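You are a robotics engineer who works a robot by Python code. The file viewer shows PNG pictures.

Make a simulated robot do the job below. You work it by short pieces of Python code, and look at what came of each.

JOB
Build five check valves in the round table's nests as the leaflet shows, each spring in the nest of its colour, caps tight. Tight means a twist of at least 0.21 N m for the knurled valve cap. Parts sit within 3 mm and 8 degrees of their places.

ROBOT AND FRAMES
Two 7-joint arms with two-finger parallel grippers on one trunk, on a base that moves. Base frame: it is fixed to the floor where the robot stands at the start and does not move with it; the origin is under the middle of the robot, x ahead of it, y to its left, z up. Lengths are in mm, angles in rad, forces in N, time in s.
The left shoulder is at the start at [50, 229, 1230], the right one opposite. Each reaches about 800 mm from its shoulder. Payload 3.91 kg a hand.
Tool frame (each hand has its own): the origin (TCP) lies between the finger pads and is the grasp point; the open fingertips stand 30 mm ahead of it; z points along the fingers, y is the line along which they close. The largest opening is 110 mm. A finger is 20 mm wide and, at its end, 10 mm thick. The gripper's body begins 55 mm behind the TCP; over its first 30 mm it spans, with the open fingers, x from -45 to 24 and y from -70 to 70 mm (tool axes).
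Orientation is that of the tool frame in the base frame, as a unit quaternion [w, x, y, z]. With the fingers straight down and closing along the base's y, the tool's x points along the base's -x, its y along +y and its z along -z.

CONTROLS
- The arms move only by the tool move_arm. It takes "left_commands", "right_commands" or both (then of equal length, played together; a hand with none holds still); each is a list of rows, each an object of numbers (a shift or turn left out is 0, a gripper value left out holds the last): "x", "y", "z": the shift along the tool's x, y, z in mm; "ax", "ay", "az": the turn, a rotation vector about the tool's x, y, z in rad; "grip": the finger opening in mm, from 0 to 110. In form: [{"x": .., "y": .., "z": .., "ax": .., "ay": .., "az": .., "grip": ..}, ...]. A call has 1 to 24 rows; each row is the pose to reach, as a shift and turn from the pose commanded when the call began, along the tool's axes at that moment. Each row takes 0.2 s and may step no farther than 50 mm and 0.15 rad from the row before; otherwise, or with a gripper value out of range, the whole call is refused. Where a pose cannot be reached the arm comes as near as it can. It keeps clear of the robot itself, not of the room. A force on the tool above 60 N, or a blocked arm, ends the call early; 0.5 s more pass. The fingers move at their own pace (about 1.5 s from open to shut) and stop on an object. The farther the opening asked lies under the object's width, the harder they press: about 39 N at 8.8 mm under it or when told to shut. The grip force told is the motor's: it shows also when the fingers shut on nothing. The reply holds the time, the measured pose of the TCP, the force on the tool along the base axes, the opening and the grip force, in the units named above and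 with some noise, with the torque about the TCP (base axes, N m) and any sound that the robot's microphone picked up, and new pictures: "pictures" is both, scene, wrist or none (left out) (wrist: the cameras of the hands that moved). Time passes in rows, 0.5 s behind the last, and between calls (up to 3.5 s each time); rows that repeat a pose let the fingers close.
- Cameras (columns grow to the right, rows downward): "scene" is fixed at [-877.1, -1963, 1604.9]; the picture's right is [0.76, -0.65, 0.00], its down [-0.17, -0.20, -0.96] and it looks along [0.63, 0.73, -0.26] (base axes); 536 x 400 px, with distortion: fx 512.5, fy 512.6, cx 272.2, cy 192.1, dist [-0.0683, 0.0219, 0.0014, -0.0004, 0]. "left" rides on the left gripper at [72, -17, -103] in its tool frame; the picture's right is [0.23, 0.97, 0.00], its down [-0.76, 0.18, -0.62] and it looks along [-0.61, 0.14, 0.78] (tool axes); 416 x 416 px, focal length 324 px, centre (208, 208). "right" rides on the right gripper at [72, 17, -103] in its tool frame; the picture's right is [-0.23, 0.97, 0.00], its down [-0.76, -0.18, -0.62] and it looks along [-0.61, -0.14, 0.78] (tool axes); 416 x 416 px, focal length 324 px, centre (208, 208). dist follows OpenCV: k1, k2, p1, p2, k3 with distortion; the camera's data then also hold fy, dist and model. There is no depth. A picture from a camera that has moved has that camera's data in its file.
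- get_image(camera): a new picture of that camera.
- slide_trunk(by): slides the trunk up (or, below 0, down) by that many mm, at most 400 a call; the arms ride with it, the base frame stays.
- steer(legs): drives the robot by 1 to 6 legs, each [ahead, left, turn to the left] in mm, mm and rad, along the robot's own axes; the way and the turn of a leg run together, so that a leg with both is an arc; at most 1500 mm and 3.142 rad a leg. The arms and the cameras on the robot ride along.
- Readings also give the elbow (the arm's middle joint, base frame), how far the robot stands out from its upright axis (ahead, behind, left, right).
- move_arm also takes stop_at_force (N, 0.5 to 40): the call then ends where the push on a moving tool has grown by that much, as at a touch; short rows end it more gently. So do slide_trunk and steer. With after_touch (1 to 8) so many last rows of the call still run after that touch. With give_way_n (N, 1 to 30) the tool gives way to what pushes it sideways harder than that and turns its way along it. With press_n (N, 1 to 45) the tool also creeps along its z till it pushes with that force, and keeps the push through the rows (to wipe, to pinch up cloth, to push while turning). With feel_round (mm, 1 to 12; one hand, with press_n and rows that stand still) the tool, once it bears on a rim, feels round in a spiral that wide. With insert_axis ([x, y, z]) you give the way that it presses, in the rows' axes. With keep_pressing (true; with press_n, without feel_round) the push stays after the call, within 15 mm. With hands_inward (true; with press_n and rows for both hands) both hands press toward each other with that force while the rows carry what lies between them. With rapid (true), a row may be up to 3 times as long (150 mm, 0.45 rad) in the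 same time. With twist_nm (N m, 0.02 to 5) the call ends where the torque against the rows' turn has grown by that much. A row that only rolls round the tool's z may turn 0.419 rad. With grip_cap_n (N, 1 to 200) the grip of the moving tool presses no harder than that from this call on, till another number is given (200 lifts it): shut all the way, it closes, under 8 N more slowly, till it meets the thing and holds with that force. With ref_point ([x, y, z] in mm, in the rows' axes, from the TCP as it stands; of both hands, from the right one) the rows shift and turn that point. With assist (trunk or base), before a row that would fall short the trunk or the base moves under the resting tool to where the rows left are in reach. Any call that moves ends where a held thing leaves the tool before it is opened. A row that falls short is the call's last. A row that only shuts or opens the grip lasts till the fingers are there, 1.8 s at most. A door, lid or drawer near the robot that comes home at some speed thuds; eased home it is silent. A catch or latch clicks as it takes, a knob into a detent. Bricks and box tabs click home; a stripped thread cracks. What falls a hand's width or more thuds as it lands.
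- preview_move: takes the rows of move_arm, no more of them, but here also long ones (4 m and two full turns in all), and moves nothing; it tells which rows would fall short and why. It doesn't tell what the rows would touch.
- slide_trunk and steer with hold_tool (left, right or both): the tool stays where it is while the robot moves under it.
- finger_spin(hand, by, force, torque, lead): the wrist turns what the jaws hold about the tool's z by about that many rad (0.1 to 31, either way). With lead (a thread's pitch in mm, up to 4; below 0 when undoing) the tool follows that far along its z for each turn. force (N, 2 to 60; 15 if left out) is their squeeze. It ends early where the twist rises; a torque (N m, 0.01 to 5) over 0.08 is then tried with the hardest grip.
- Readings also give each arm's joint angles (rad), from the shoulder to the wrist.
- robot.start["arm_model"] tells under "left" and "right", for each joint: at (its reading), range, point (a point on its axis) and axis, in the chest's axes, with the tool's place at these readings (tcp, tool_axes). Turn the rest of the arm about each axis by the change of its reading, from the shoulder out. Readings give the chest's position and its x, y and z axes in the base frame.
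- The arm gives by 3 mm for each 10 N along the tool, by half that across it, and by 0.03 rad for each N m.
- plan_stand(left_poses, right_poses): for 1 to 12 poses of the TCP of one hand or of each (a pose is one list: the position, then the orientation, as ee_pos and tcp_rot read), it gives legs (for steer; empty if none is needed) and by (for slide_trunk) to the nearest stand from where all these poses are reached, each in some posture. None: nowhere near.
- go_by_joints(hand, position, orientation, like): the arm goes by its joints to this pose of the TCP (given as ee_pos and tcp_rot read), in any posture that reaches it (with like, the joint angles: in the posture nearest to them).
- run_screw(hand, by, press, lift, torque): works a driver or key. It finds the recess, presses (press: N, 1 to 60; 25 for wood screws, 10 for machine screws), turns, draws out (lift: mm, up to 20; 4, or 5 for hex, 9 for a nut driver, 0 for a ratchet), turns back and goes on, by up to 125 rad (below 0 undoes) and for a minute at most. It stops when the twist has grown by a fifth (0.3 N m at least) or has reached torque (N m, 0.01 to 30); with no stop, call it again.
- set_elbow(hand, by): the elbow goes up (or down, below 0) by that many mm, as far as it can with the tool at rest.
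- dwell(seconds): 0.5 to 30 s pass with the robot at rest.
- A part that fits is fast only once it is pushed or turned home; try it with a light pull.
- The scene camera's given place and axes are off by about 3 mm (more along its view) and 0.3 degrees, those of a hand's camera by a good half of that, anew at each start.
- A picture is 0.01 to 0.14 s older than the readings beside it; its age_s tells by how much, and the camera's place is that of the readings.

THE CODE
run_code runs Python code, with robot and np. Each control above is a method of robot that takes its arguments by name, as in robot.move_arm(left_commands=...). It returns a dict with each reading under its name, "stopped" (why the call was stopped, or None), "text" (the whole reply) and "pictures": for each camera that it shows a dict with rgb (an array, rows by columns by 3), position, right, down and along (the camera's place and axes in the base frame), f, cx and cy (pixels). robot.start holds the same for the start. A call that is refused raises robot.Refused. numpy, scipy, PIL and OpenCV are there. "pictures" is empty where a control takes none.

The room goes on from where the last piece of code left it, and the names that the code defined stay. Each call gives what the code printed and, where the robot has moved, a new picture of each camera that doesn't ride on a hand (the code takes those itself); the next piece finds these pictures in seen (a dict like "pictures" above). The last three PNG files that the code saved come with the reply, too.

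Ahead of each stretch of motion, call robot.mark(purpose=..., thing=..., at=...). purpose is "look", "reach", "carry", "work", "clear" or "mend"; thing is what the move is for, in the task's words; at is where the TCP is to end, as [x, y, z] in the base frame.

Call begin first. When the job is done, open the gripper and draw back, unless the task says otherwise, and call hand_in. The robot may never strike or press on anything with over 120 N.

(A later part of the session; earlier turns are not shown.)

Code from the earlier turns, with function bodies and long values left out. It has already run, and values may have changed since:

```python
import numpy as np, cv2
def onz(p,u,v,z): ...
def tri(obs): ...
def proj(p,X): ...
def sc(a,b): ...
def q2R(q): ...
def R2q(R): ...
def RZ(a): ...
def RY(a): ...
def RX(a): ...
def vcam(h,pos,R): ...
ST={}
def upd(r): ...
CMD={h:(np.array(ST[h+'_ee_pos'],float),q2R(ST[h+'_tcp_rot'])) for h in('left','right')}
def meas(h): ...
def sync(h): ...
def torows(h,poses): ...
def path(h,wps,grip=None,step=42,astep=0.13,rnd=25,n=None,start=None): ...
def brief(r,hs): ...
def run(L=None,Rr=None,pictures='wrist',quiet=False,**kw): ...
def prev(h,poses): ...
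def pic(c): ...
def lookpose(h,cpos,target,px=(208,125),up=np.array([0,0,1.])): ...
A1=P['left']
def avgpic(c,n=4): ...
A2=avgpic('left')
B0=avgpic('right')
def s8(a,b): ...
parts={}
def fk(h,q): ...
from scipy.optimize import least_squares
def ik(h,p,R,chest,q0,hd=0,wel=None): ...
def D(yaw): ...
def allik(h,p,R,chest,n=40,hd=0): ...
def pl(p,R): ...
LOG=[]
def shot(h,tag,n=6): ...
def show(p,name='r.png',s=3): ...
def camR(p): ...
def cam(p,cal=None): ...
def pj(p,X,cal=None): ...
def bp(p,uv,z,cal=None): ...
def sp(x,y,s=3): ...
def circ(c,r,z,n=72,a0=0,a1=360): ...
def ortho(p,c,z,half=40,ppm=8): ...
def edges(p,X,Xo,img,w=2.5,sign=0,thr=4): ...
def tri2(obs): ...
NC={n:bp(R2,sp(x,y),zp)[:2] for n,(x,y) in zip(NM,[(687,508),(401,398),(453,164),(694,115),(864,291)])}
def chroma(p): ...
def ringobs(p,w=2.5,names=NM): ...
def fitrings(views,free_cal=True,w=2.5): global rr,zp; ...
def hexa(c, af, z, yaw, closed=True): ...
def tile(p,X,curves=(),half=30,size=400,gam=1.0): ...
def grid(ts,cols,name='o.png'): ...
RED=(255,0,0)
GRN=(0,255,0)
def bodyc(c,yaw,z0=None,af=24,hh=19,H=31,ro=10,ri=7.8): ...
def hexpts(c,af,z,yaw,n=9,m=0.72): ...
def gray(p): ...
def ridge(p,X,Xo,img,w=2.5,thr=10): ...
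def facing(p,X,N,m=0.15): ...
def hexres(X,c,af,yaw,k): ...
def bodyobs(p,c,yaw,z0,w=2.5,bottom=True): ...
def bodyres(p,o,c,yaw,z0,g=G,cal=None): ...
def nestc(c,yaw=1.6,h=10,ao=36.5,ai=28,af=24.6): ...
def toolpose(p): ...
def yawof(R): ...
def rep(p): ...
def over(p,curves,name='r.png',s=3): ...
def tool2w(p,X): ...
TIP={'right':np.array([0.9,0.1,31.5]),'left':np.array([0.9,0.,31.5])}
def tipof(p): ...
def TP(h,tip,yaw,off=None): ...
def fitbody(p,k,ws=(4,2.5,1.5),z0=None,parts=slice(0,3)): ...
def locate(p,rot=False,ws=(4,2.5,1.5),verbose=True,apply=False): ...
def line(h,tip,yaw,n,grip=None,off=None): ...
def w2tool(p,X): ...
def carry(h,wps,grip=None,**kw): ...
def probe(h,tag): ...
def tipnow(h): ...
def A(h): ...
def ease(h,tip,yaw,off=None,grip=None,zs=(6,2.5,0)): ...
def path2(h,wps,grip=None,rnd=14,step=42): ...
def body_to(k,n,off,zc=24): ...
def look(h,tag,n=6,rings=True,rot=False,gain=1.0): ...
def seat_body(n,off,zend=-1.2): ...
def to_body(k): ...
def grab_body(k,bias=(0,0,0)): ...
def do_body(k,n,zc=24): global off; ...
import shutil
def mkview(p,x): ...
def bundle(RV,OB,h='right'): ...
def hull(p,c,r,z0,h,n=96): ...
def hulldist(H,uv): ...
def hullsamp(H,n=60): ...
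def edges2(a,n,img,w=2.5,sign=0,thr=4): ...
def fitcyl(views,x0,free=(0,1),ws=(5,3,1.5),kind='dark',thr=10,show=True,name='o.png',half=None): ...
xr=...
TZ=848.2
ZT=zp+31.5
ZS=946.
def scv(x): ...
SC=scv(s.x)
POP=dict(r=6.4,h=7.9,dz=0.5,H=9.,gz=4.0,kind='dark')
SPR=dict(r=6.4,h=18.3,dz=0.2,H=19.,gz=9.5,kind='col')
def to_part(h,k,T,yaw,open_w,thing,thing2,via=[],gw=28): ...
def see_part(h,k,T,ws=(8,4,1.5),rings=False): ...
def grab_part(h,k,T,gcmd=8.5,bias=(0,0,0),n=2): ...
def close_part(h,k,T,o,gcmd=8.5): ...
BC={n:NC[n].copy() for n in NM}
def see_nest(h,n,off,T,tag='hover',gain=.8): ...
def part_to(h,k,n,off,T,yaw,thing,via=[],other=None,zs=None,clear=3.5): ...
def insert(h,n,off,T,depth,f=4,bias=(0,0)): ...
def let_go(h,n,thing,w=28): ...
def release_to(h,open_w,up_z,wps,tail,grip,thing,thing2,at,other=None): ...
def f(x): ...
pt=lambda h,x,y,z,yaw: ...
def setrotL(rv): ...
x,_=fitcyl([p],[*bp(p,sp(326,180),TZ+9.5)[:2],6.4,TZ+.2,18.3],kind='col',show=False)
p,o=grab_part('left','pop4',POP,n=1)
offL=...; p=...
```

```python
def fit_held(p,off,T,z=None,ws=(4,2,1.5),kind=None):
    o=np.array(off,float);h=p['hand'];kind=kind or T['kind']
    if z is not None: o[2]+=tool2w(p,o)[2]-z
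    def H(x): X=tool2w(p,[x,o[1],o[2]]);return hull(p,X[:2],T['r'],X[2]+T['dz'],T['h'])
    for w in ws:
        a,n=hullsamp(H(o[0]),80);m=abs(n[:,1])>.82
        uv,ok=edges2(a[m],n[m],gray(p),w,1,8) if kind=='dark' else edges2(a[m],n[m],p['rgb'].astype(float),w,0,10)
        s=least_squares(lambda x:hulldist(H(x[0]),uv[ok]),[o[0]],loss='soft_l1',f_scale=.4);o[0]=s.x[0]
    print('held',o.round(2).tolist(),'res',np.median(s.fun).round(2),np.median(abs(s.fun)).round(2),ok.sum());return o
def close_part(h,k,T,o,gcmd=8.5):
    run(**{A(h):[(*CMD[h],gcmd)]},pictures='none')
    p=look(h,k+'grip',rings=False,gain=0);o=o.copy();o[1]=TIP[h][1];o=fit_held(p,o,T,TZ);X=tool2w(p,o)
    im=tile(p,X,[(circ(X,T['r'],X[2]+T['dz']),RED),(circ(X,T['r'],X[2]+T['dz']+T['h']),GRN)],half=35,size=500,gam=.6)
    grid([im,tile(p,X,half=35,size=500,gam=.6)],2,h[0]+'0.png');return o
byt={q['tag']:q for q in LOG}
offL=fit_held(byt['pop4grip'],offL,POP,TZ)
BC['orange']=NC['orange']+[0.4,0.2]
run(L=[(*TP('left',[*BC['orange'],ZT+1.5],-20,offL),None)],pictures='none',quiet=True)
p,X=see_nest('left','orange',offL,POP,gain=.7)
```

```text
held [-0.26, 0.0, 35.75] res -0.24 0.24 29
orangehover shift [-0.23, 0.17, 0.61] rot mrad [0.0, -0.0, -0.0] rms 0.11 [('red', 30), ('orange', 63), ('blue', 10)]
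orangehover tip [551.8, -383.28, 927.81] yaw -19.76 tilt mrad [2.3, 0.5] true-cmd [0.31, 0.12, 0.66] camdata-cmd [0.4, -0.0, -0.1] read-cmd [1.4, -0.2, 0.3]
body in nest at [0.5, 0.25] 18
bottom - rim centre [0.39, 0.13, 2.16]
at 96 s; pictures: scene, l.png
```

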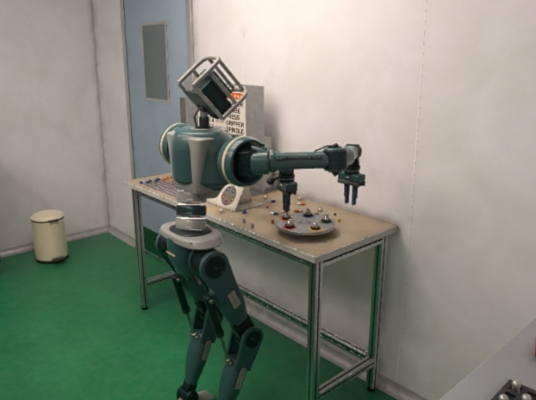

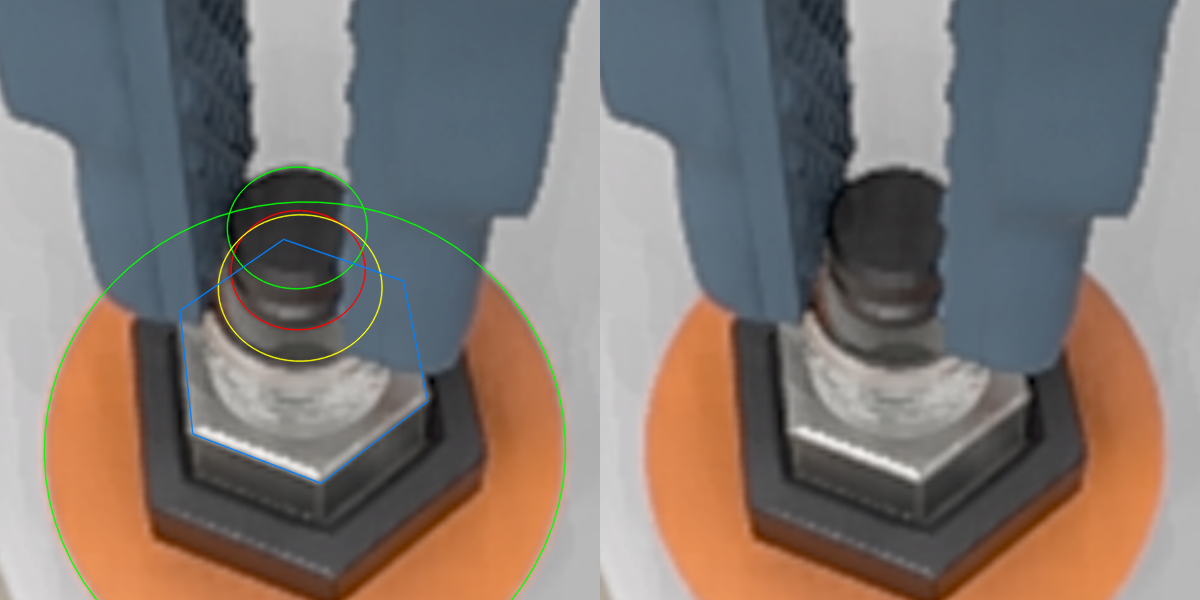

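```python
p,X=insert('left','orange',offL,POP,3.4)
shutil.copy('l.png','l0.png')
if X[2]<ZT-1.8: p=let_go('left','orange','poppet')
print(ST['left_joint angles'],ST['left_elbow'],ST['right_joint angles'],ST['right_elbow'],ST['chest position'])
def chest_ik(h,tip,yaw,base,hd,cz=1230,q0=None):
    p,R=TP(h,tip,yaw);ch=np.array([base[0],base[1],cz])
    q0=np.array(q0 if q0 is not None else ([1.5,0.3,-1.6,1.6,1.6,-1.5,0.8] if h=='left' else [1.5,0.5,-1.7,1.7,-1.6,1.4,-1.9]))
    q,e,a,pts=ik(h,p+[0,0,-1.8],R,ch,q0,hd);return q,e,a,pts
def table(base,hd,cz,items):
    print('stand',base,hd,cz)
    for h,n,xy,z,yaw in items:
        q,e,a,pts=chest_ik(h,[*xy,z],yaw,base,hd,cz);rel=RZ(-hd)[:2,:2]@(np.array(xy)-base)
        print('  %s %-7s rel %s err %.0f/%.0f reach %.0f q %s elbow %s'%(h[0],n,rel.round(),e,a,np.linalg.norm(pts[5]-pts[1]),q.round(2).tolist(),pts[3].round()))
items=[('right','pop1',parts['pop1'],852,0),('right','blue',NC['blue'],922,0),('right','syel',parts['syel'],857,0),('right','yellow',NC['yellow'],922,0),('right','sred',parts['sred'],857,20),('right','red',NC['red'],922,40),('left','blue',NC['blue'],922,-20),('left','green',NC['green'],922,-30),('left','sgreen',parts['sgreen'],857,35),('left','sor',parts['sor'],857,0),('left','orange',NC['orange'],922,-20),('left','cap5',parts['cap5'],852,20),('left','cap2',parts['cap2'],852,0),('left','cap4',parts['cap4'],852,0)]
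table((235,-400),0,1190,items);table((235,-420),-5,1190,items)
```

```text
left pos [ 552.4 -383.7  953.4] zaxis [0.002, -0.0, -1.0] yaw -19.9 F [1.0, 1.0, 2.2] T [0.01, -0.04, 0.01] w 11.7 gf 15.1
  | left joints allow a turn about the tool's z of: [4.014, -1.92]
orangein shift [0.74, 0.76, -0.03] rot mrad [-0.0, -0.0, 0.0] rms 0.10 [('red', 29), ('orange', 63), ('blue', 10)]
orangein tip [552.08, -383.2, 922.27] yaw -19.90 tilt mrad [4.7, 1.8] true-cmd [0.51, 0.16, 0.02] camdata-cmd [-1.1, -1.2, 0.5] read-cmd [1.0, -0.3, -0.7]
body in nest at [0.5, 0.18] 18
bottom - rim centre [0.68, 0.22, -3.38]
left pos [ 552.3 -383.7  953.4] zaxis [0.004, 0.001, -1.0] yaw -20.4 F [-0.3, 1.0, 0.8] T [0.03, 0.02, 0.02] w 28.4 gf 0.0
  | left joints allow a turn about the tool's z of: [4.014, -1.92]
orangeopen shift [0.08, 0.57, 0.14] rot mrad [0.0, -0.0, -0.0] rms 0.10 [('red', 30), ('orange', 61), ('blue', 26)]
orangeopen tip [551.92, -383.21, 922.46] yaw -20.36 tilt mrad [5.0, 1.7] true-cmd [0.34, 0.15, 0.2] camdata-cmd [0.1, -0.8, 0.5] read-cmd [0.9, -0.3, -0.7]
[1.424, 0.103, -1.651, 1.58, 1.421, -1.478, 1.131] [507.5, -89.6, 1176.0] [1.646, 0.815, -1.731, 1.393, -1.499, 1.477, -2.566] [431.2, -767.4, 1234.5] [150.2, -330.7, 1221.9]
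stand (235, -400) 0 1190
  r pop1    rel [613.   0.] err 6/1 reach 611 q [1.37, -0.31, -1.65, 0.13, -1.58, 1.37, -2.69] elbow [ 568. -514. 1131.]
  r blue    rel [420. -14.] err 0/0 reach 431 q [1.54, 0.31, -1.69, 1.71, -1.61, 1.45, -1.74] elbow [ 586. -704. 1179.]
  r syel    rel [555. -80.] err 0/0 reach 540 q [1.43, 0.26, -1.71, 1.11, -1.62, 1.35, -2.28] elbow [ 586. -689. 1144.]
  r yellow  rel [ 321. -159.] err 0/0 reach 285 q [1.55, 0.86, -1.73, 2.3, -1.7, 1.45, -1.69] elbow [ 502. -852. 1181.]
  r sred    rel [309.  99.] err 0/0 reach 434 q [1.4, -0.06, -1.78, 1.7, -1.77, 1.39, -1.7] elbow [ 588. -592. 1134.]
  r red     rel [255. -73.] err 0/0 reach 263 q [1.55, 0.5, -1.75, 2.38, -1.72, 1.45, -1.95] elbow [ 566. -761. 1180.]
  l blue    rel [420. -14.] err 0/0 reach 445 q [1.5, 0.22, -1.64, 1.64, 1.5, -1.49, 1.07] elbow [ 591. -122. 1168.]
  l green   rel [ 423. -123.] err 0/0 reach 515 q [1.5, -0.13, -1.64, 1.27, 1.52, -1.49, 0.88] elbow [ 589. -231. 1167.]
  l sgreen  rel [207. 636.] err 0/0 reach 451 q [1.38, 1.94, -1.83, 1.62, 1.63, -1.13, 0.27] elbow [ 192.  125. 1203.]
  l sor     rel [494. 231.] err 0/0 reach 458 q [1.4, 0.77, -1.69, 1.58, 1.45, -1.34, 0.83] elbow [ 517.   32. 1148.]
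  l orange  rel [316.  16.] err 0/0 reach 344 q [1.48, 0.34, -1.65, 2.08, 1.44, -1.51, 1.39] elbow [ 582.  -85. 1161.]
  l cap5    rel [228. 389.] err 0/0 reach 267 q [1.28, 1.8, -1.83, 2.37, 1.21, -1.15, 0.98] elbow [ 234.  135. 1200.]
  l cap2    rel [598. 329.] err 0/0 reach 570 q [1.38, 0.61, -1.63, 0.87, 1.56, -1.34, 0.27] elbow [ 546.  -11. 1139.]
  l cap4    rel [607.  94.] err 0/0 reach 585 q [1.39, 0.12, -1.65, 0.71, 1.53, -1.37, 0.61] elbow [ 590. -154. 1133.]
stand (235, -420) -5 1190
  r pop1    rel [609.  74.] err 26/3 reach 611 q [1.36, -0.38, -1.57, 0.21, -1.69, 1.34, -2.63] elbow [ 550. -543. 1131.]
  r blue    rel [418.  42.] err 0/0 reach 460 q [1.54, 0.13, -1.68, 1.57, -1.6, 1.46, -1.79] elbow [ 571. -701. 1177.]
  r syel    rel [559. -11.] err 0/0 reach 565 q [1.42, 0.05, -1.71, 0.91, -1.61, 1.36, -2.35] elbow [ 571. -674. 1139.]
  r yellow  rel [ 332. -110.] err 0/0 reach 310 q [1.55, 0.67, -1.72, 2.21, -1.69, 1.45, -1.69] elbow [ 503. -852. 1181.]
  r sred    rel [297. 146.] err 0/0 reach 464 q [1.39, -0.21, -1.78, 1.55, -1.74, 1.39, -1.78] elbow [ 565. -595. 1133.]
  r red     rel [259. -30.] err 0/0 reach 293 q [1.55, 0.34, -1.74, 2.27, -1.7, 1.45, -1.99] elbow [ 555. -764. 1180.]
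  l blue    rel [418.  42.] err 0/0 reach 415 q [1.5, 0.4, -1.64, 1.78, 1.49, -1.49, 1.12] elbow [ 605. -119. 1169.]
  l green   rel [430. -65.] err 0/0 reach 483 q [1.5, 0.05, -1.64, 1.45, 1.51, -1.49, 0.96] elbow [ 613. -226. 1168.]
  l sgreen  rel [149. 672.] err 0/0 reach 467 q [1.41, 2.04, -1.87, 1.53, 1.67, -1.12, 0.15] elbow [ 207.   98. 1205.]
  l sor     rel [470. 293.] err 0/0 reach 440 q [1.4, 0.96, -1.69, 1.67, 1.44, -1.32, 0.82] elbow [ 516.   29. 1154.]
  l orange  rel [312.  64.] err 0/0 reach 313 q [1.47, 0.51, -1.65, 2.2, 1.43, -1.52, 1.43] elbow [ 594.  -87. 1161.]
  l cap5    rel [192. 428.] err 0/0 reach 271 q [1.26, 1.99, -1.86, 2.35, 1.24, -1.09, 0.87] elbow [ 226.  103. 1217.]
  l cap2    rel [566. 400.] err 0/0 reach 556 q [1.38, 0.8, -1.63, 0.99, 1.57, -1.33, 0.28] elbow [ 548.   -9. 1144.]
  l cap4    rel [595. 167.] err 0/0 reach 561 q [1.4, 0.35, -1.66, 0.95, 1.52, -1.36, 0.69] elbow [ 604. -134. 1136.]
at 98 s; pictures: scene, l0.png, l.png
```

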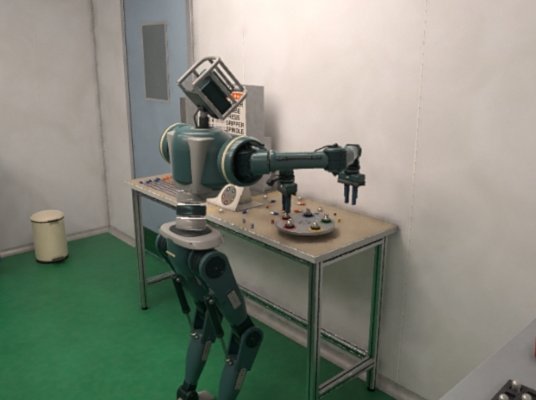

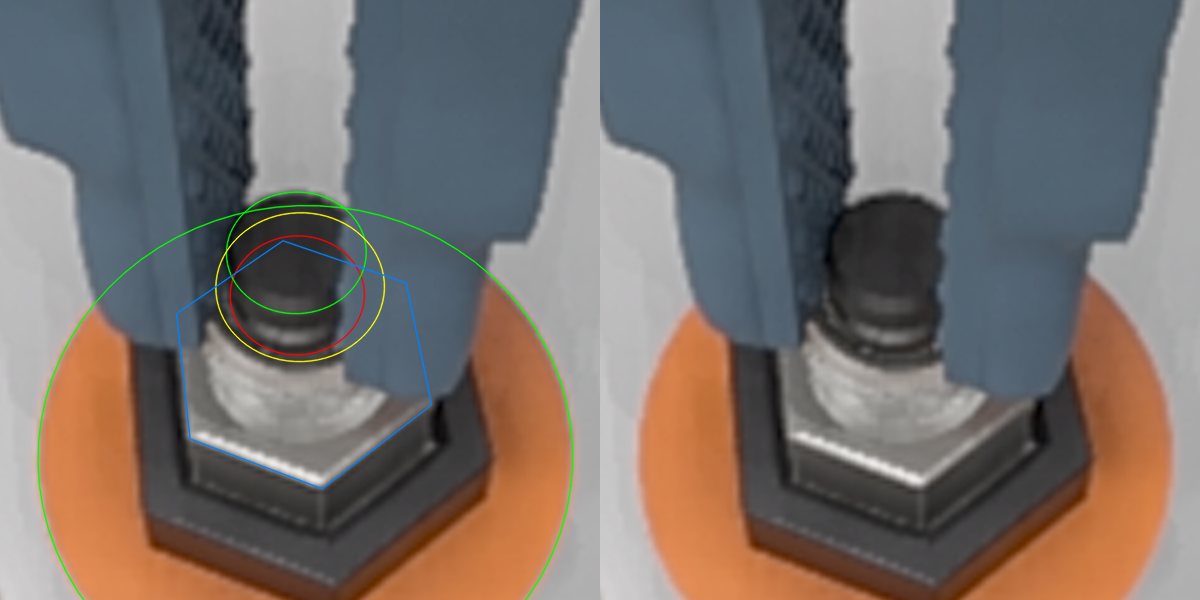

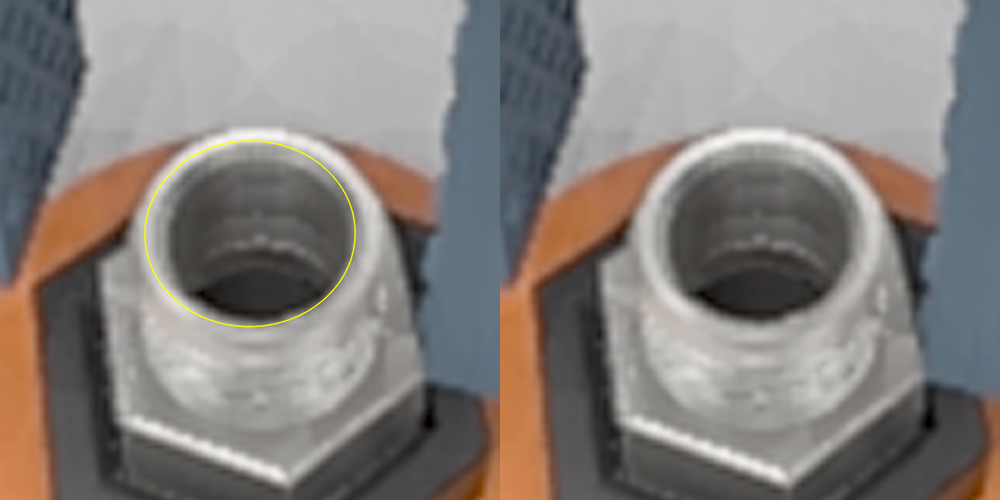

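```python
x,_=fitcyl([B0],[439.2,-287.7,6.4,TZ+.2,18.3],kind='col',show=False);parts['sblue']=x[:2];parts['sred']=xr[:2]
SPR['gz']=10.
p=to_part('left','sblue',SPR,-25,28,'poppet','blue spring',via=[TP('left',[452,-299,ZS],-25)])
A1['hand']='left';A2['hand']='left'
def tri3(obs):
    f=lambda X:np.concatenate([(pj(q,X) if 'hand' in q else proj(q,X))-uv for q,uv in obs]);s=least_squares(f,[600,0,1000]);return s.x.round(1),s.fun.round(1)
print('br',tri3([(A1,sp(1167,740)),(SC,np.array(sc(420,563)[1:]))]))
print('bl',tri3([(A1,sp(61,757)),(SC,np.array(sc(228,495)[1:]))]))
print('tr',tri3([(A2,sp(1177,388)),(SC,np.array(sc(512,333)[1:]))]))
print('panel right edge top?',tri3([(A2,sp(710,200)),(SC,np.array(sc(535,200)[1:]))]))
```

```text
cyl [438.9, -288.27, 6.4, 848.4, 18.3] med 0.20 [60]
sbluehover tip [439.06, -289.21, 875.69] yaw -25.05 tilt mrad [6.2, 1.0] true-cmd [-0.04, -0.97, 0.49] camdata-cmd [0.1, -1.7, 1.1] read-cmd [-0.3, -0.7, -0.1]
cyl [438.89, -288.73, 6.4, 848.4, 18.3] med 0.20 [60]
br (array([512.1, -57.9, 855.7]), array([-0. ,  0.1, -0.2,  0.2]))
bl (array([500.5, 360.7, 854.2]), array([-0.,  0., -0.,  0.]))
tr (array([ 660.9,  -53.4, 1114.6]), array([ 0. ,  0.2, -0.2,  0.7]))
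panel right edge top? (array([ 832.2,  108.2, 1174.1]), array([ 0.5,  4.4,  0. , 14.2]))
at 100 s; pictures: scene, l.png
```

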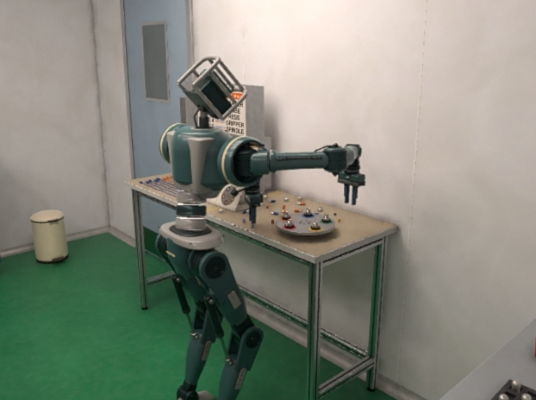

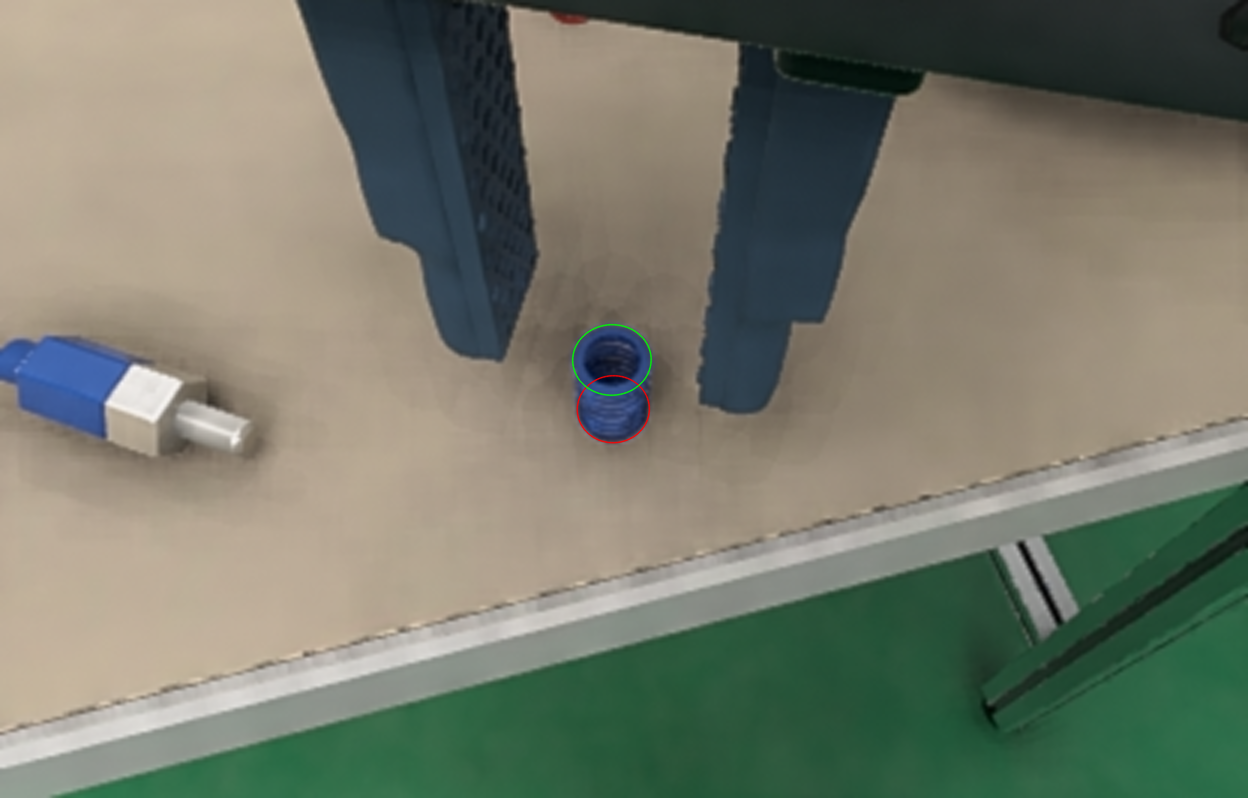

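```python
print('edge',bp(p,sp(0,735),TZ),bp(p,sp(1247,420),TZ))
p,o=grab_part('left','sblue',SPR,n=2)
assert 7<o[2]-TIP['left'][2]<12.5
offL=close_part('left','sblue',SPR,o)
x,_=fitcyl([byt['pop2hover']],[*bp(byt['pop2hover'],sp(286,300),TZ+9.5)[:2],6.4,TZ+.2,18.3],kind='col',show=False);parts['syel']=x[:2]
LF=np.array([[512,-58,855],[661,-53.4,1115],[649.5,365,1115],[500.5,361,855.]])
LFP=np.array([LF[0]+a*(LF[1]-LF[0])+b*(LF[3]-LF[0]) for a in np.linspace(0,1,31) for b in np.linspace(0,1,43)])
PNL=np.array([[832+dx,108+dy,z] for z in np.arange(850,1400,10.) for dx,dy in [(0,y) for y in range(0,200,10)]+[(x,0) for x in range(0,60,10)]])
def segd(a,b,Q):
    d=b-a;t=np.clip((Q-a)@d/(d@d),0,1);return np.linalg.norm(Q-a-t[:,None]*d,axis=1).min()
def table(base,hd,cz,items):
    print('stand',base,hd,cz)
    for h,n,xy,z,yaw in items:
        q,e,a,pts=chest_ik(h,[*xy,z],yaw,base,hd,cz);rel=RZ(-hd)[:2,:2]@(np.array(xy)-base)
        print('  %s %-7s rel %s err %.0f/%.0f reach %.0f q %s elbow %s leaflet %.0f'%(h[0],n,rel.round(),e,a,np.linalg.norm(pts[5]-pts[1]),q.round(2).tolist(),pts[3].round(),min(segd(pts[1],pts[3],LFP),segd(pts[3],pts[5],LFP))))
items=[('right','pop1',parts['pop1'],852,0),('right','blue',NC['blue'],922,0),('right','syel',parts['syel'],857,0),('right','yellow',NC['yellow'],922,0),('right','sor',parts['sor'],857,20),('right','orange',NC['orange'],922,20),('right','sred',parts['sred'],857,20),('right','red',NC['red'],922,20)]
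table((245,-250),0,1222,items);table((235,-250),4,1222,items)
```

```text
edge [ 407.8 -191.3  848.2] [ 413.1 -397.4  848.2]
sbluelow tip [438.78, -287.74, 857.92] yaw -24.96 tilt mrad [2.9, 1.8] true-cmd [-0.21, 0.94, -0.28] camdata-cmd [-0.9, 1.1, -0.1] read-cmd [0.8, 1.7, -0.9]
cyl [438.95, -288.93, 6.4, 848.4, 18.3] med 0.21 [57]
before closing [-0.64, -1.04, 41.52] stick-out 9.7 moved [0.06, -0.2]
left pos [ 439.8 -287.   889.1] zaxis [0.004, 0.001, -1.0] yaw -25.0 F [0.4, 0.2, -0.2] T [0.01, 0.0, 0.01] w 12.3 gf 14.3
  | left joints allow a turn about the tool's z of: [4.538, -2.094]
sbluegrip tip [438.82, -287.6, 857.89] yaw -24.96 tilt mrad [3.0, 1.8] true-cmd [-0.06, 0.61, -0.18] camdata-cmd [-0.7, 0.7, 0.0] read-cmd [1.0, 1.3, -0.8]
held [-0.58, 0.0, 41.49] res -0.21 0.21 25
cyl [788.54, -478.48, 6.4, 848.4, 18.3] med 0.20 [58]
stand (245, -250) 0 1222
  r pop1    rel [ 603. -150.] err 0/0 reach 579 q [1.36, 0.24, -1.7, 0.78, -1.59, 1.29, -2.59] elbow [ 593. -535. 1154.] leaflet 396
  r blue    rel [ 410. -164.] err 0/0 reach 375 q [1.5, 0.77, -1.75, 1.95, -1.7, 1.38, -1.94] elbow [ 530. -681. 1203.] leaflet 362
  r syel    rel [ 544. -228.] err 0/0 reach 515 q [1.39, 0.61, -1.75, 1.27, -1.63, 1.26, -2.46] elbow [ 555. -642. 1170.] leaflet 446
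  r yellow  rel [ 311. -309.] err 0/0 reach 285 q [1.47, 1.4, -1.78, 2.3, -1.79, 1.36, -2.21] elbow [ 366. -781. 1210.] leaflet 515
  r sor     rel [484.  81.] err 0/0 reach 553 q [1.36, -0.11, -1.76, 1.01, -1.67, 1.32, -2.34] elbow [ 593. -426. 1154.] leaflet 140
  r orange  rel [ 306. -134.] err 0/0 reach 286 q [1.49, 0.76, -1.81, 2.3, -1.81, 1.4, -1.92] elbow [ 532. -678. 1199.] leaflet 347
  r sred    rel [301. -51.] err 0/0 reach 341 q [1.35, 0.43, -1.87, 2.09, -1.95, 1.34, -1.75] elbow [ 577. -590. 1153.] leaflet 258
  r red     rel [ 245. -223.] err 15/2 reach 232 q [1.52, 1.15, -1.92, 2.49, -1.88, 1.36, -2.12] elbow [ 437. -755. 1207.] leaflet 441
stand (235, -250) 4 1222
  r pop1    rel [ 601. -192.] err 0/0 reach 573 q [1.36, 0.35, -1.7, 0.84, -1.59, 1.29, -2.56] elbow [ 597. -541. 1156.] leaflet 396
  r blue    rel [ 408. -193.] err 0/0 reach 369 q [1.5, 0.86, -1.76, 1.98, -1.71, 1.37, -1.94] elbow [ 532. -681. 1204.] leaflet 362
  r syel    rel [ 536. -267.] err 0/0 reach 510 q [1.39, 0.71, -1.75, 1.3, -1.63, 1.25, -2.45] elbow [ 557. -644. 1173.] leaflet 446
  r yellow  rel [ 299. -330.] err 0/0 reach 281 q [1.45, 1.49, -1.77, 2.32, -1.8, 1.35, -2.22] elbow [ 365. -779. 1213.] leaflet 515
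  r sor     rel [498.  46.] err 0/0 reach 547 q [1.37, -0.02, -1.76, 1.06, -1.67, 1.31, -2.31] elbow [ 601. -429. 1155.] leaflet 140
  r orange  rel [ 306. -155.] err 0/0 reach 279 q [1.49, 0.84, -1.81, 2.32, -1.82, 1.39, -1.91] elbow [ 535. -678. 1200.] leaflet 347
  r sred    rel [306. -72.] err 0/0 reach 334 q [1.35, 0.5, -1.87, 2.12, -1.96, 1.33, -1.73] elbow [ 582. -588. 1155.] leaflet 258
  r red     rel [ 239. -240.] err 19/2 reach 232 q [1.52, 1.24, -1.93, 2.49, -1.87, 1.35, -2.13] elbow [ 438. -753. 1209.] leaflet 439
at 102 s; pictures: scene, l0.png
```

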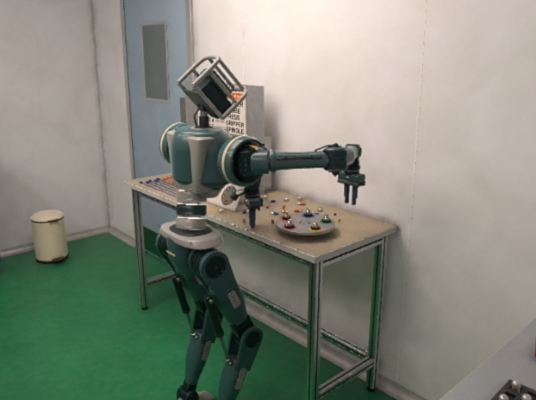

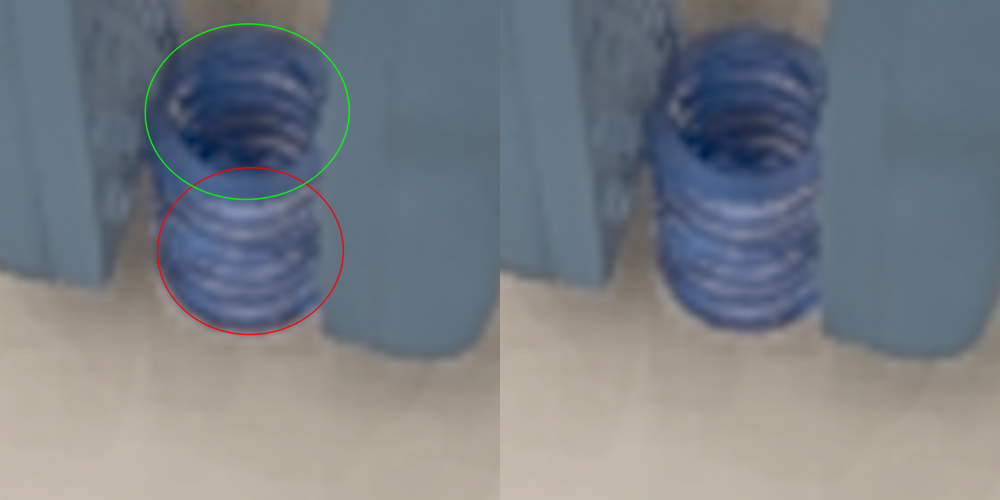

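```python
robot.mark(purpose='carry',thing='blue spring',at=[445,-185,1020])
t=tipnow('left')
lp=path('left',[TP('left',[t[0],t[1],900],-25),TP('left',[446,-185,990],-15)],rnd=25);prev('left',lp)
run(L=lp,pictures='none')
print(ST['robot x, y, heading'],ST['chest position'],ST['chest axes'])
def basepose():
    a=ST['chest axes'];return np.array(ST['chest position'][:2]),np.arctan2(a[0][1],a[0][0])
def drive(xy,hd,**kw):
    b,h0=basepose();h1=np.radians(hd);dh=h1-h0
    d=RZ(-np.degrees(h0))[:2,:2]@(np.array(xy)-b)
    if abs(dh)>1e-4:
        Vm=np.array([[np.sin(dh),-(1-np.cos(dh))],[1-np.cos(dh),np.sin(dh)]])/dh;d=np.linalg.solve(Vm,d)
    r=upd(robot.steer(legs=[[float(d[0]),float(d[1]),float(dh)]],**kw))
    b2,h2=basepose();print('base',b2,round(np.degrees(h2),2),ST['robot x, y, heading'],r['stopped'])
    for h in('left','right'):
        p=pic(h);p['hand']=h;t,R=toolpose(p);m,Rm=meas(h)
        CMD[h]=((t+m)/2,D((yawof(R)+yawof(Rm))/2));print(h,tipnow(h),round(yawof(CMD[h][1]),1),(R[:2,2]*1000).round(1),(Rm[:2,2]*1000).round(1),ST[h+'_grip_width'])
    return r
robot.mark(purpose='reach',thing='poppet',at=[790,-525,1017])
r=drive((240,-250),2)
p=look('right','Astand',rings=False,gain=0);show(p)
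```

```text
every row is in reach
left pos [ 446.  -185.5 1021.2] zaxis [-0.003, -0.006, -1.0] yaw -15.2 F [-0.7, 1.1, -0.1] T [0.0, -0.01, -0.01] w 12.3 gf 14.8
  | left joints allow a turn about the tool's z of: [4.189, -1.571]
[150.8, -333.8, 0.005] [150.7, -331.1, 1224.9] [[1.0, 0.0029, -0.0001], [-0.0029, 1.0, 0.0001], [0.0001, -0.0001, 1.0]]
base [ 238.2 -249.4] 1.94 [237.5, -248.1, 0.039] None
left [530.4 -95.9 989.2] -13.3 [ 0.2 -4.3] [ 1.1 -8.2] 12.3
right [ 785.9 -527.1  986.7] 1.6 [-0.7  0.7] [-2.  2.] 27.6
Astand tip [785.97, -526.99, 986.74] yaw 1.55 tilt mrad [-0.7, 0.7] true-cmd [0.07, 0.08, 0.07] camdata-cmd [0.3, 0.4, 0.4] read-cmd [-0.3, -0.4, -0.4]
at 105 s; pictures: scene, r.png
```

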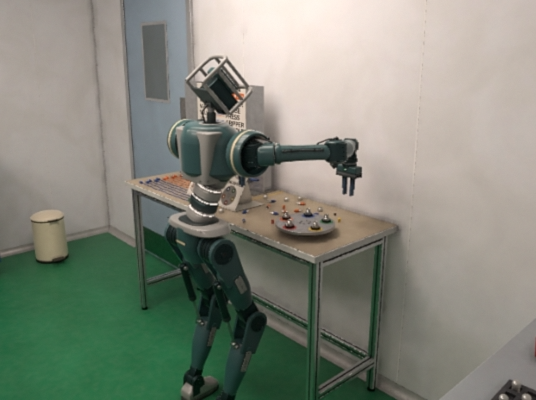

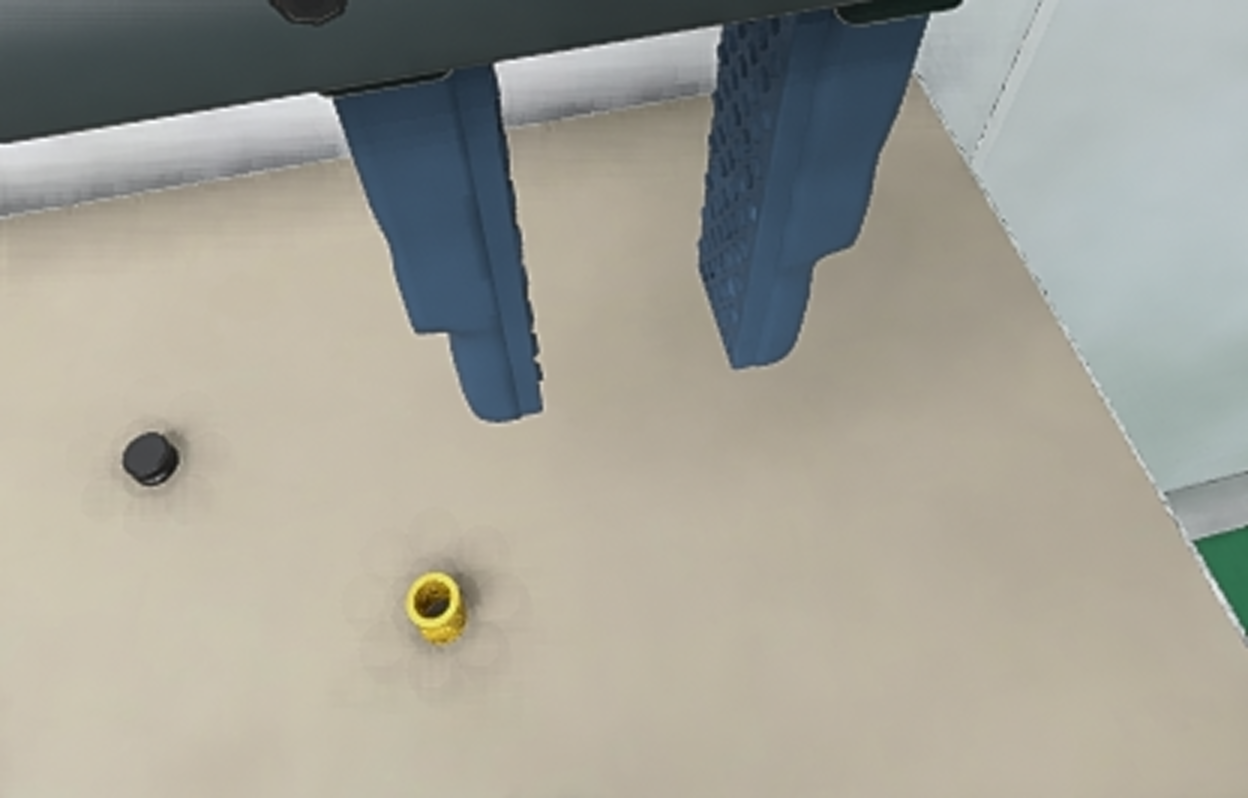

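```python
print('wall',bp(p,sp(0,216),TZ),bp(p,sp(710,92),TZ))
x,_=fitcyl([p],[*bp(p,sp(151,459),TZ+4.5)[:2],6.4,TZ+.5,7.9],show=False);parts['pop1']=x[:2]
x,_=fitcyl([p],[*parts['syel'],6.4,TZ+.2,18.3],kind='col',show=False)
def direct_part(h,k,T,yaw,thing,via=[],gw=28,other=None):
    c=parts[k];zh=TZ+T['H']+8
    robot.mark(purpose='reach',thing=thing,at=[*c,TZ+T['gz']+31])
    ps=path(h,via+[TP(h,[*c,zh+35],yaw),TP(h,[*c,zh+9],yaw)],grip=gw)+ease(h,[*c,zh],yaw,grip=gw,zs=(4,0))
    prev(h,ps[-1:])
    kw={A(h):ps}
    if other: kw[A('left' if h=='right' else 'right')]=other
    run(**kw,pictures='none',quiet=True);return see_part(h,k,T)
p=direct_part('right','pop1',POP,0,'poppet')
```

```text
wall [ 951.3 -338.4  848.2] [ 957.7 -595.1  848.2]
cyl [847.47, -399.97, 6.4, 848.7, 7.9] med 0.10 [60]
cyl [788.7, -478.06, 6.4, 848.4, 18.3] med 0.23 [59]
every row is in reach
pop1hover tip [847.77, -401.08, 864.57] yaw 0.08 tilt mrad [0.7, 0.2] true-cmd [0.27, -1.12, -0.63] camdata-cmd [0.9, -1.1, -1.0] read-cmd [-0.6, -2.6, -0.8]
cyl [847.21, -400.24, 6.4, 848.7, 7.9] med 0.11 [60]
at 107 s; pictures: scene, r.png
```

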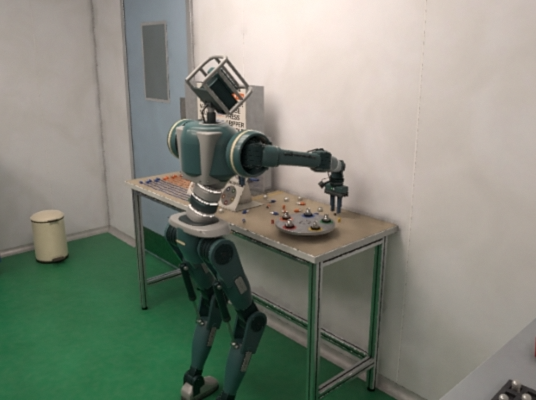

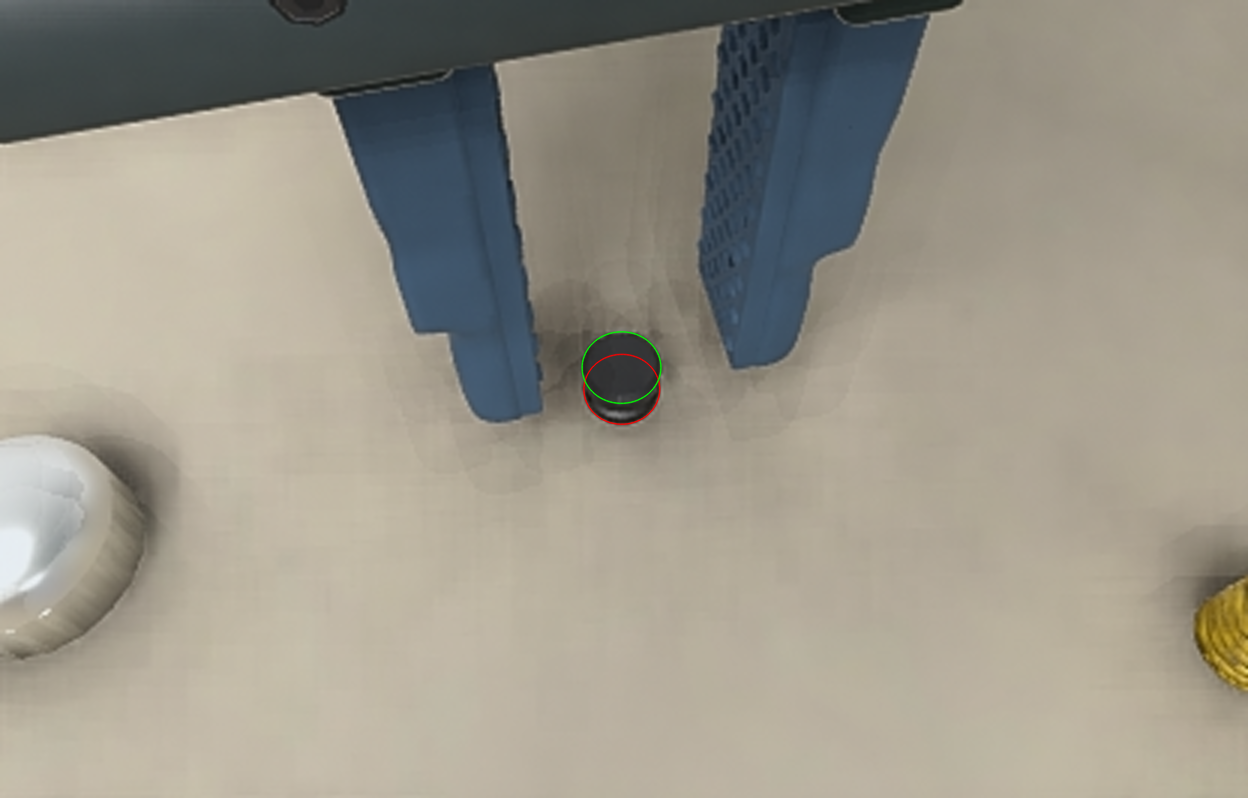

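```python
p,o=grab_part('right','pop1',POP)
assert 2.5<o[2]-TIP['right'][2]<5.3
off=close_part('right','pop1',POP,o)
p,X=part_to('right','pop1','blue',off,POP,0,'poppet',clear=4)
```

```text
pop1low tip [848.49, -400.06, 852.08] yaw 0.12 tilt mrad [-0.0, 0.8] true-cmd [1.28, 0.16, -0.12] camdata-cmd [2.0, 0.5, -0.7] read-cmd [1.5, -0.3, 0.8]
cyl [847.76, -400.59, 6.4, 848.7, 7.9] med 0.11 [60]
before closing [1.54, -0.48, 35.68] stick-out 3.9 moved [0.54, -0.35]
right pos [ 849.2 -400.3  884.7] zaxis [-0.002, -0.0, -1.0] yaw 0.2 F [0.5, 0.3, -0.7] T [0.03, 0.0, 0.03] w 12.1 gf 14.8
  | right joints allow a turn about the tool's z of: [5.585, -0.349]
pop1grip tip [848.41, -399.82, 851.98] yaw 0.12 tilt mrad [-0.3, 0.9] true-cmd [0.56, 0.32, -0.16] camdata-cmd [0.9, 0.8, -0.8] read-cmd [0.5, -0.1, 0.8]
held [1.48, 0.05, 35.58] res -0.3 0.3 29
bluehover shift [0.37, 0.37, 0.11] rot mrad [-0.0, -0.0, 0.0] rms 0.10 [('blue', 62), ('green', 48)]
bluehover tip [653.76, -414.16, 931.43] yaw 0.11 tilt mrad [-1.6, 0.7] true-cmd [1.71, 0.87, 0.23] camdata-cmd [3.0, 1.1, 0.3] read-cmd [0.0, 0.0, 0.0]
body in nest at [0.23, 0.21] 18
bottom - rim centre [-1.93, 0.21, 5.95]
at 112 s; pictures: scene, r0.png, r.png
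```

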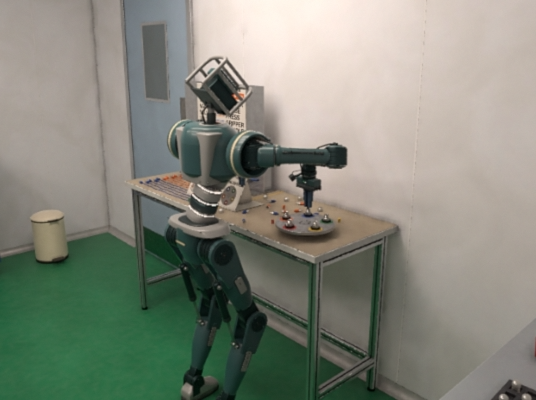

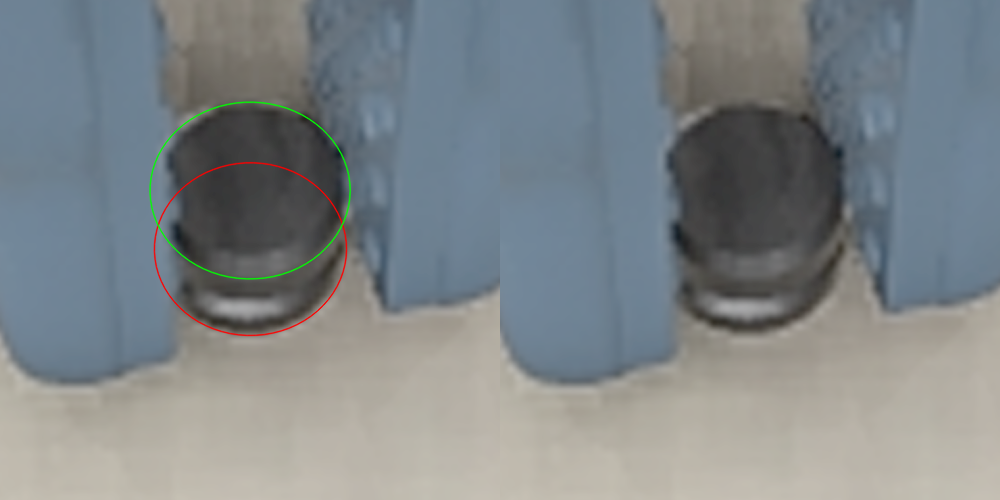

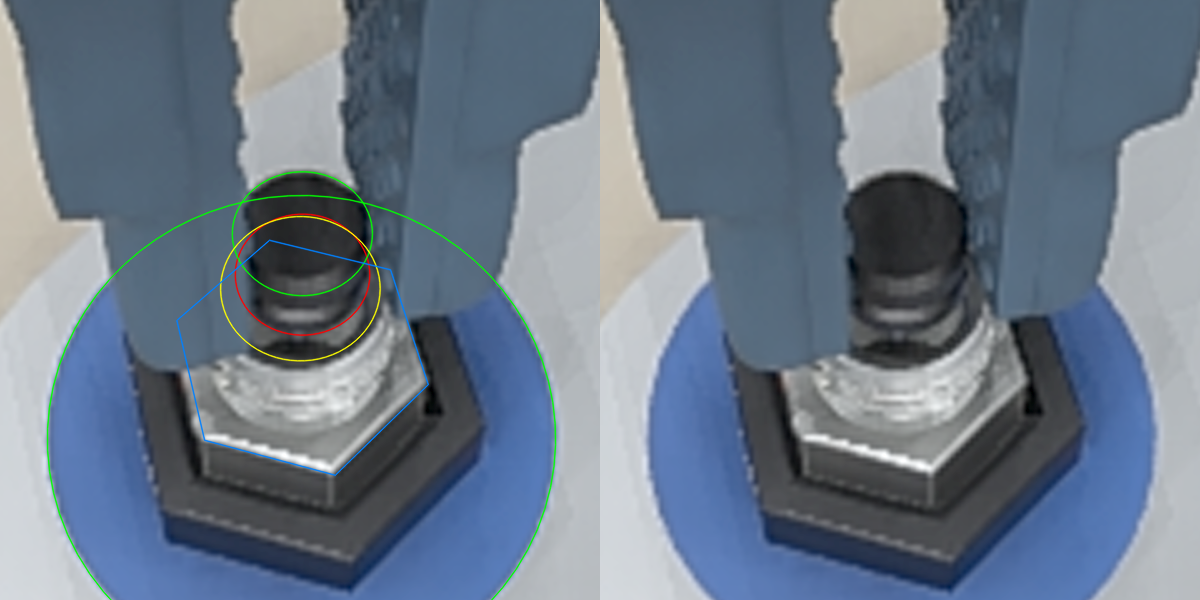

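```python
def run(L=None,Rr=None,pictures='none',quiet=False,**kw):
    hs={h:list(x) for h,x in(('left',L),('right',Rr)) if x}
    N=max(len(x) for x in hs.values())
    for x in hs.values(): x+= [x[-1]]*(N-len(x))
    k=int(np.ceil(N/24));cuts=[round(N*i/k) for i in range(k+1)]
    for a,b in zip(cuts[:-1],cuts[1:]):
        args={h+'_commands':torows(h,x[a:b]) for h,x in hs.items()}
        r=upd(robot.move_arm(pictures=pictures if b==N else 'none',**args,**kw));bad=False
        for h,x in hs.items():
            CMD[h]=(np.array(x[b-1][0],float),x[b-1][1])
            e=np.linalg.norm(meas(h)[0]-CMD[h][0])
            if r['stopped'] or e>8:
                print('resync',h,round(e,1));bad=True;CMD[h]=(meas(h)[0],D(yawof(meas(h)[1])))
        if bad: break
    if not quiet or bad: brief(r,hs)
    r['bad']=bad
    return r
CMD['right']=(CMD['right'][0],D(0))
def put_in(h,n,off,T,thing,X,tol=1.1):
    yaw=yawof(CMD[h][1])
    if np.linalg.norm(X[:2]-BC[n])>tol:
        run(**{A(h):[(*TP(h,[*BC[n],ZT+1.8],yaw,off),None)]},quiet=True)
        p,X=see_nest(h,n,off,T,gain=.7)
        assert np.linalg.norm(X[:2]-BC[n])<1.6
    depth=off[2]-TIP[h][2]-0.6
    p,X=insert(h,n,off,T,depth);shutil.copy(h[0]+'.png',h[0]+'1.png')
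    assert X[2]<ZT-depth+1.5
    return let_go(h,n,thing)
BC['blue']=NC['blue']+[0.15,0.2]
p=put_in('right','blue',off,POP,'poppet',X)
```

```text
bluehover shift [0.63, -0.07, 0.32] rot mrad [-0.0, 0.0, 0.0] rms 0.12 [('blue', 63), ('green', 46)]
bluehover tip [656.68, -413.87, 927.14] yaw 0.06 tilt mrad [-2.9, 2.1] true-cmd [0.94, 0.24, -0.15] camdata-cmd [-0.0, 0.6, -0.4] read-cmd [1.3, 0.1, -1.1]
body in nest at [0.29, 0.22] 18
bottom - rim centre [0.84, 0.31, 1.66]
right pos [ 656.5 -414.7  954.5] zaxis [-0.002, 0.002, -1.0] yaw 0.2 F [-0.1, 0.1, -0.4] T [-0.01, -0.03, -0.01] w 12.1 gf 15.7
  | right joints allow a turn about the tool's z of: [4.887, -1.047]
bluein shift [0.39, 0.52, -0.11] rot mrad [0.0, 0.0, -0.0] rms 0.08 [('blue', 62), ('green', 45)]
bluein tip [656.15, -414.24, 921.83] yaw 0.18 tilt mrad [-3.0, 1.1] true-cmd [0.41, -0.1, -0.48] camdata-cmd [0.1, -1.1, -1.0] read-cmd [-0.1, -0.5, 0.4]
body in nest at [0.24, 0.17] 18
bottom - rim centre [0.3, -0.07, -3.65]
right pos [ 656.6 -414.7  954.5] zaxis [-0.002, -0.0, -1.0] yaw 0.2 F [0.7, -0.3, -0.3] T [0.05, -0.04, -0.01] w 28.0 gf 0.1
  | right joints allow a turn about the tool's z of: [4.887, -1.047]
blueopen shift [0.37, 0.52, -0.15] rot mrad [0.0, 0.0, -0.0] rms 0.08 [('blue', 58), ('green', 45)]
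blueopen tip [656.15, -414.22, 921.79] yaw 0.18 tilt mrad [-3.0, 1.0] true-cmd [0.41, -0.07, -0.51] camdata-cmd [0.1, -1.0, -1.0] read-cmd [-0.0, -0.5, 0.4]
at 114 s; pictures: scene, r1.png, r.png
```

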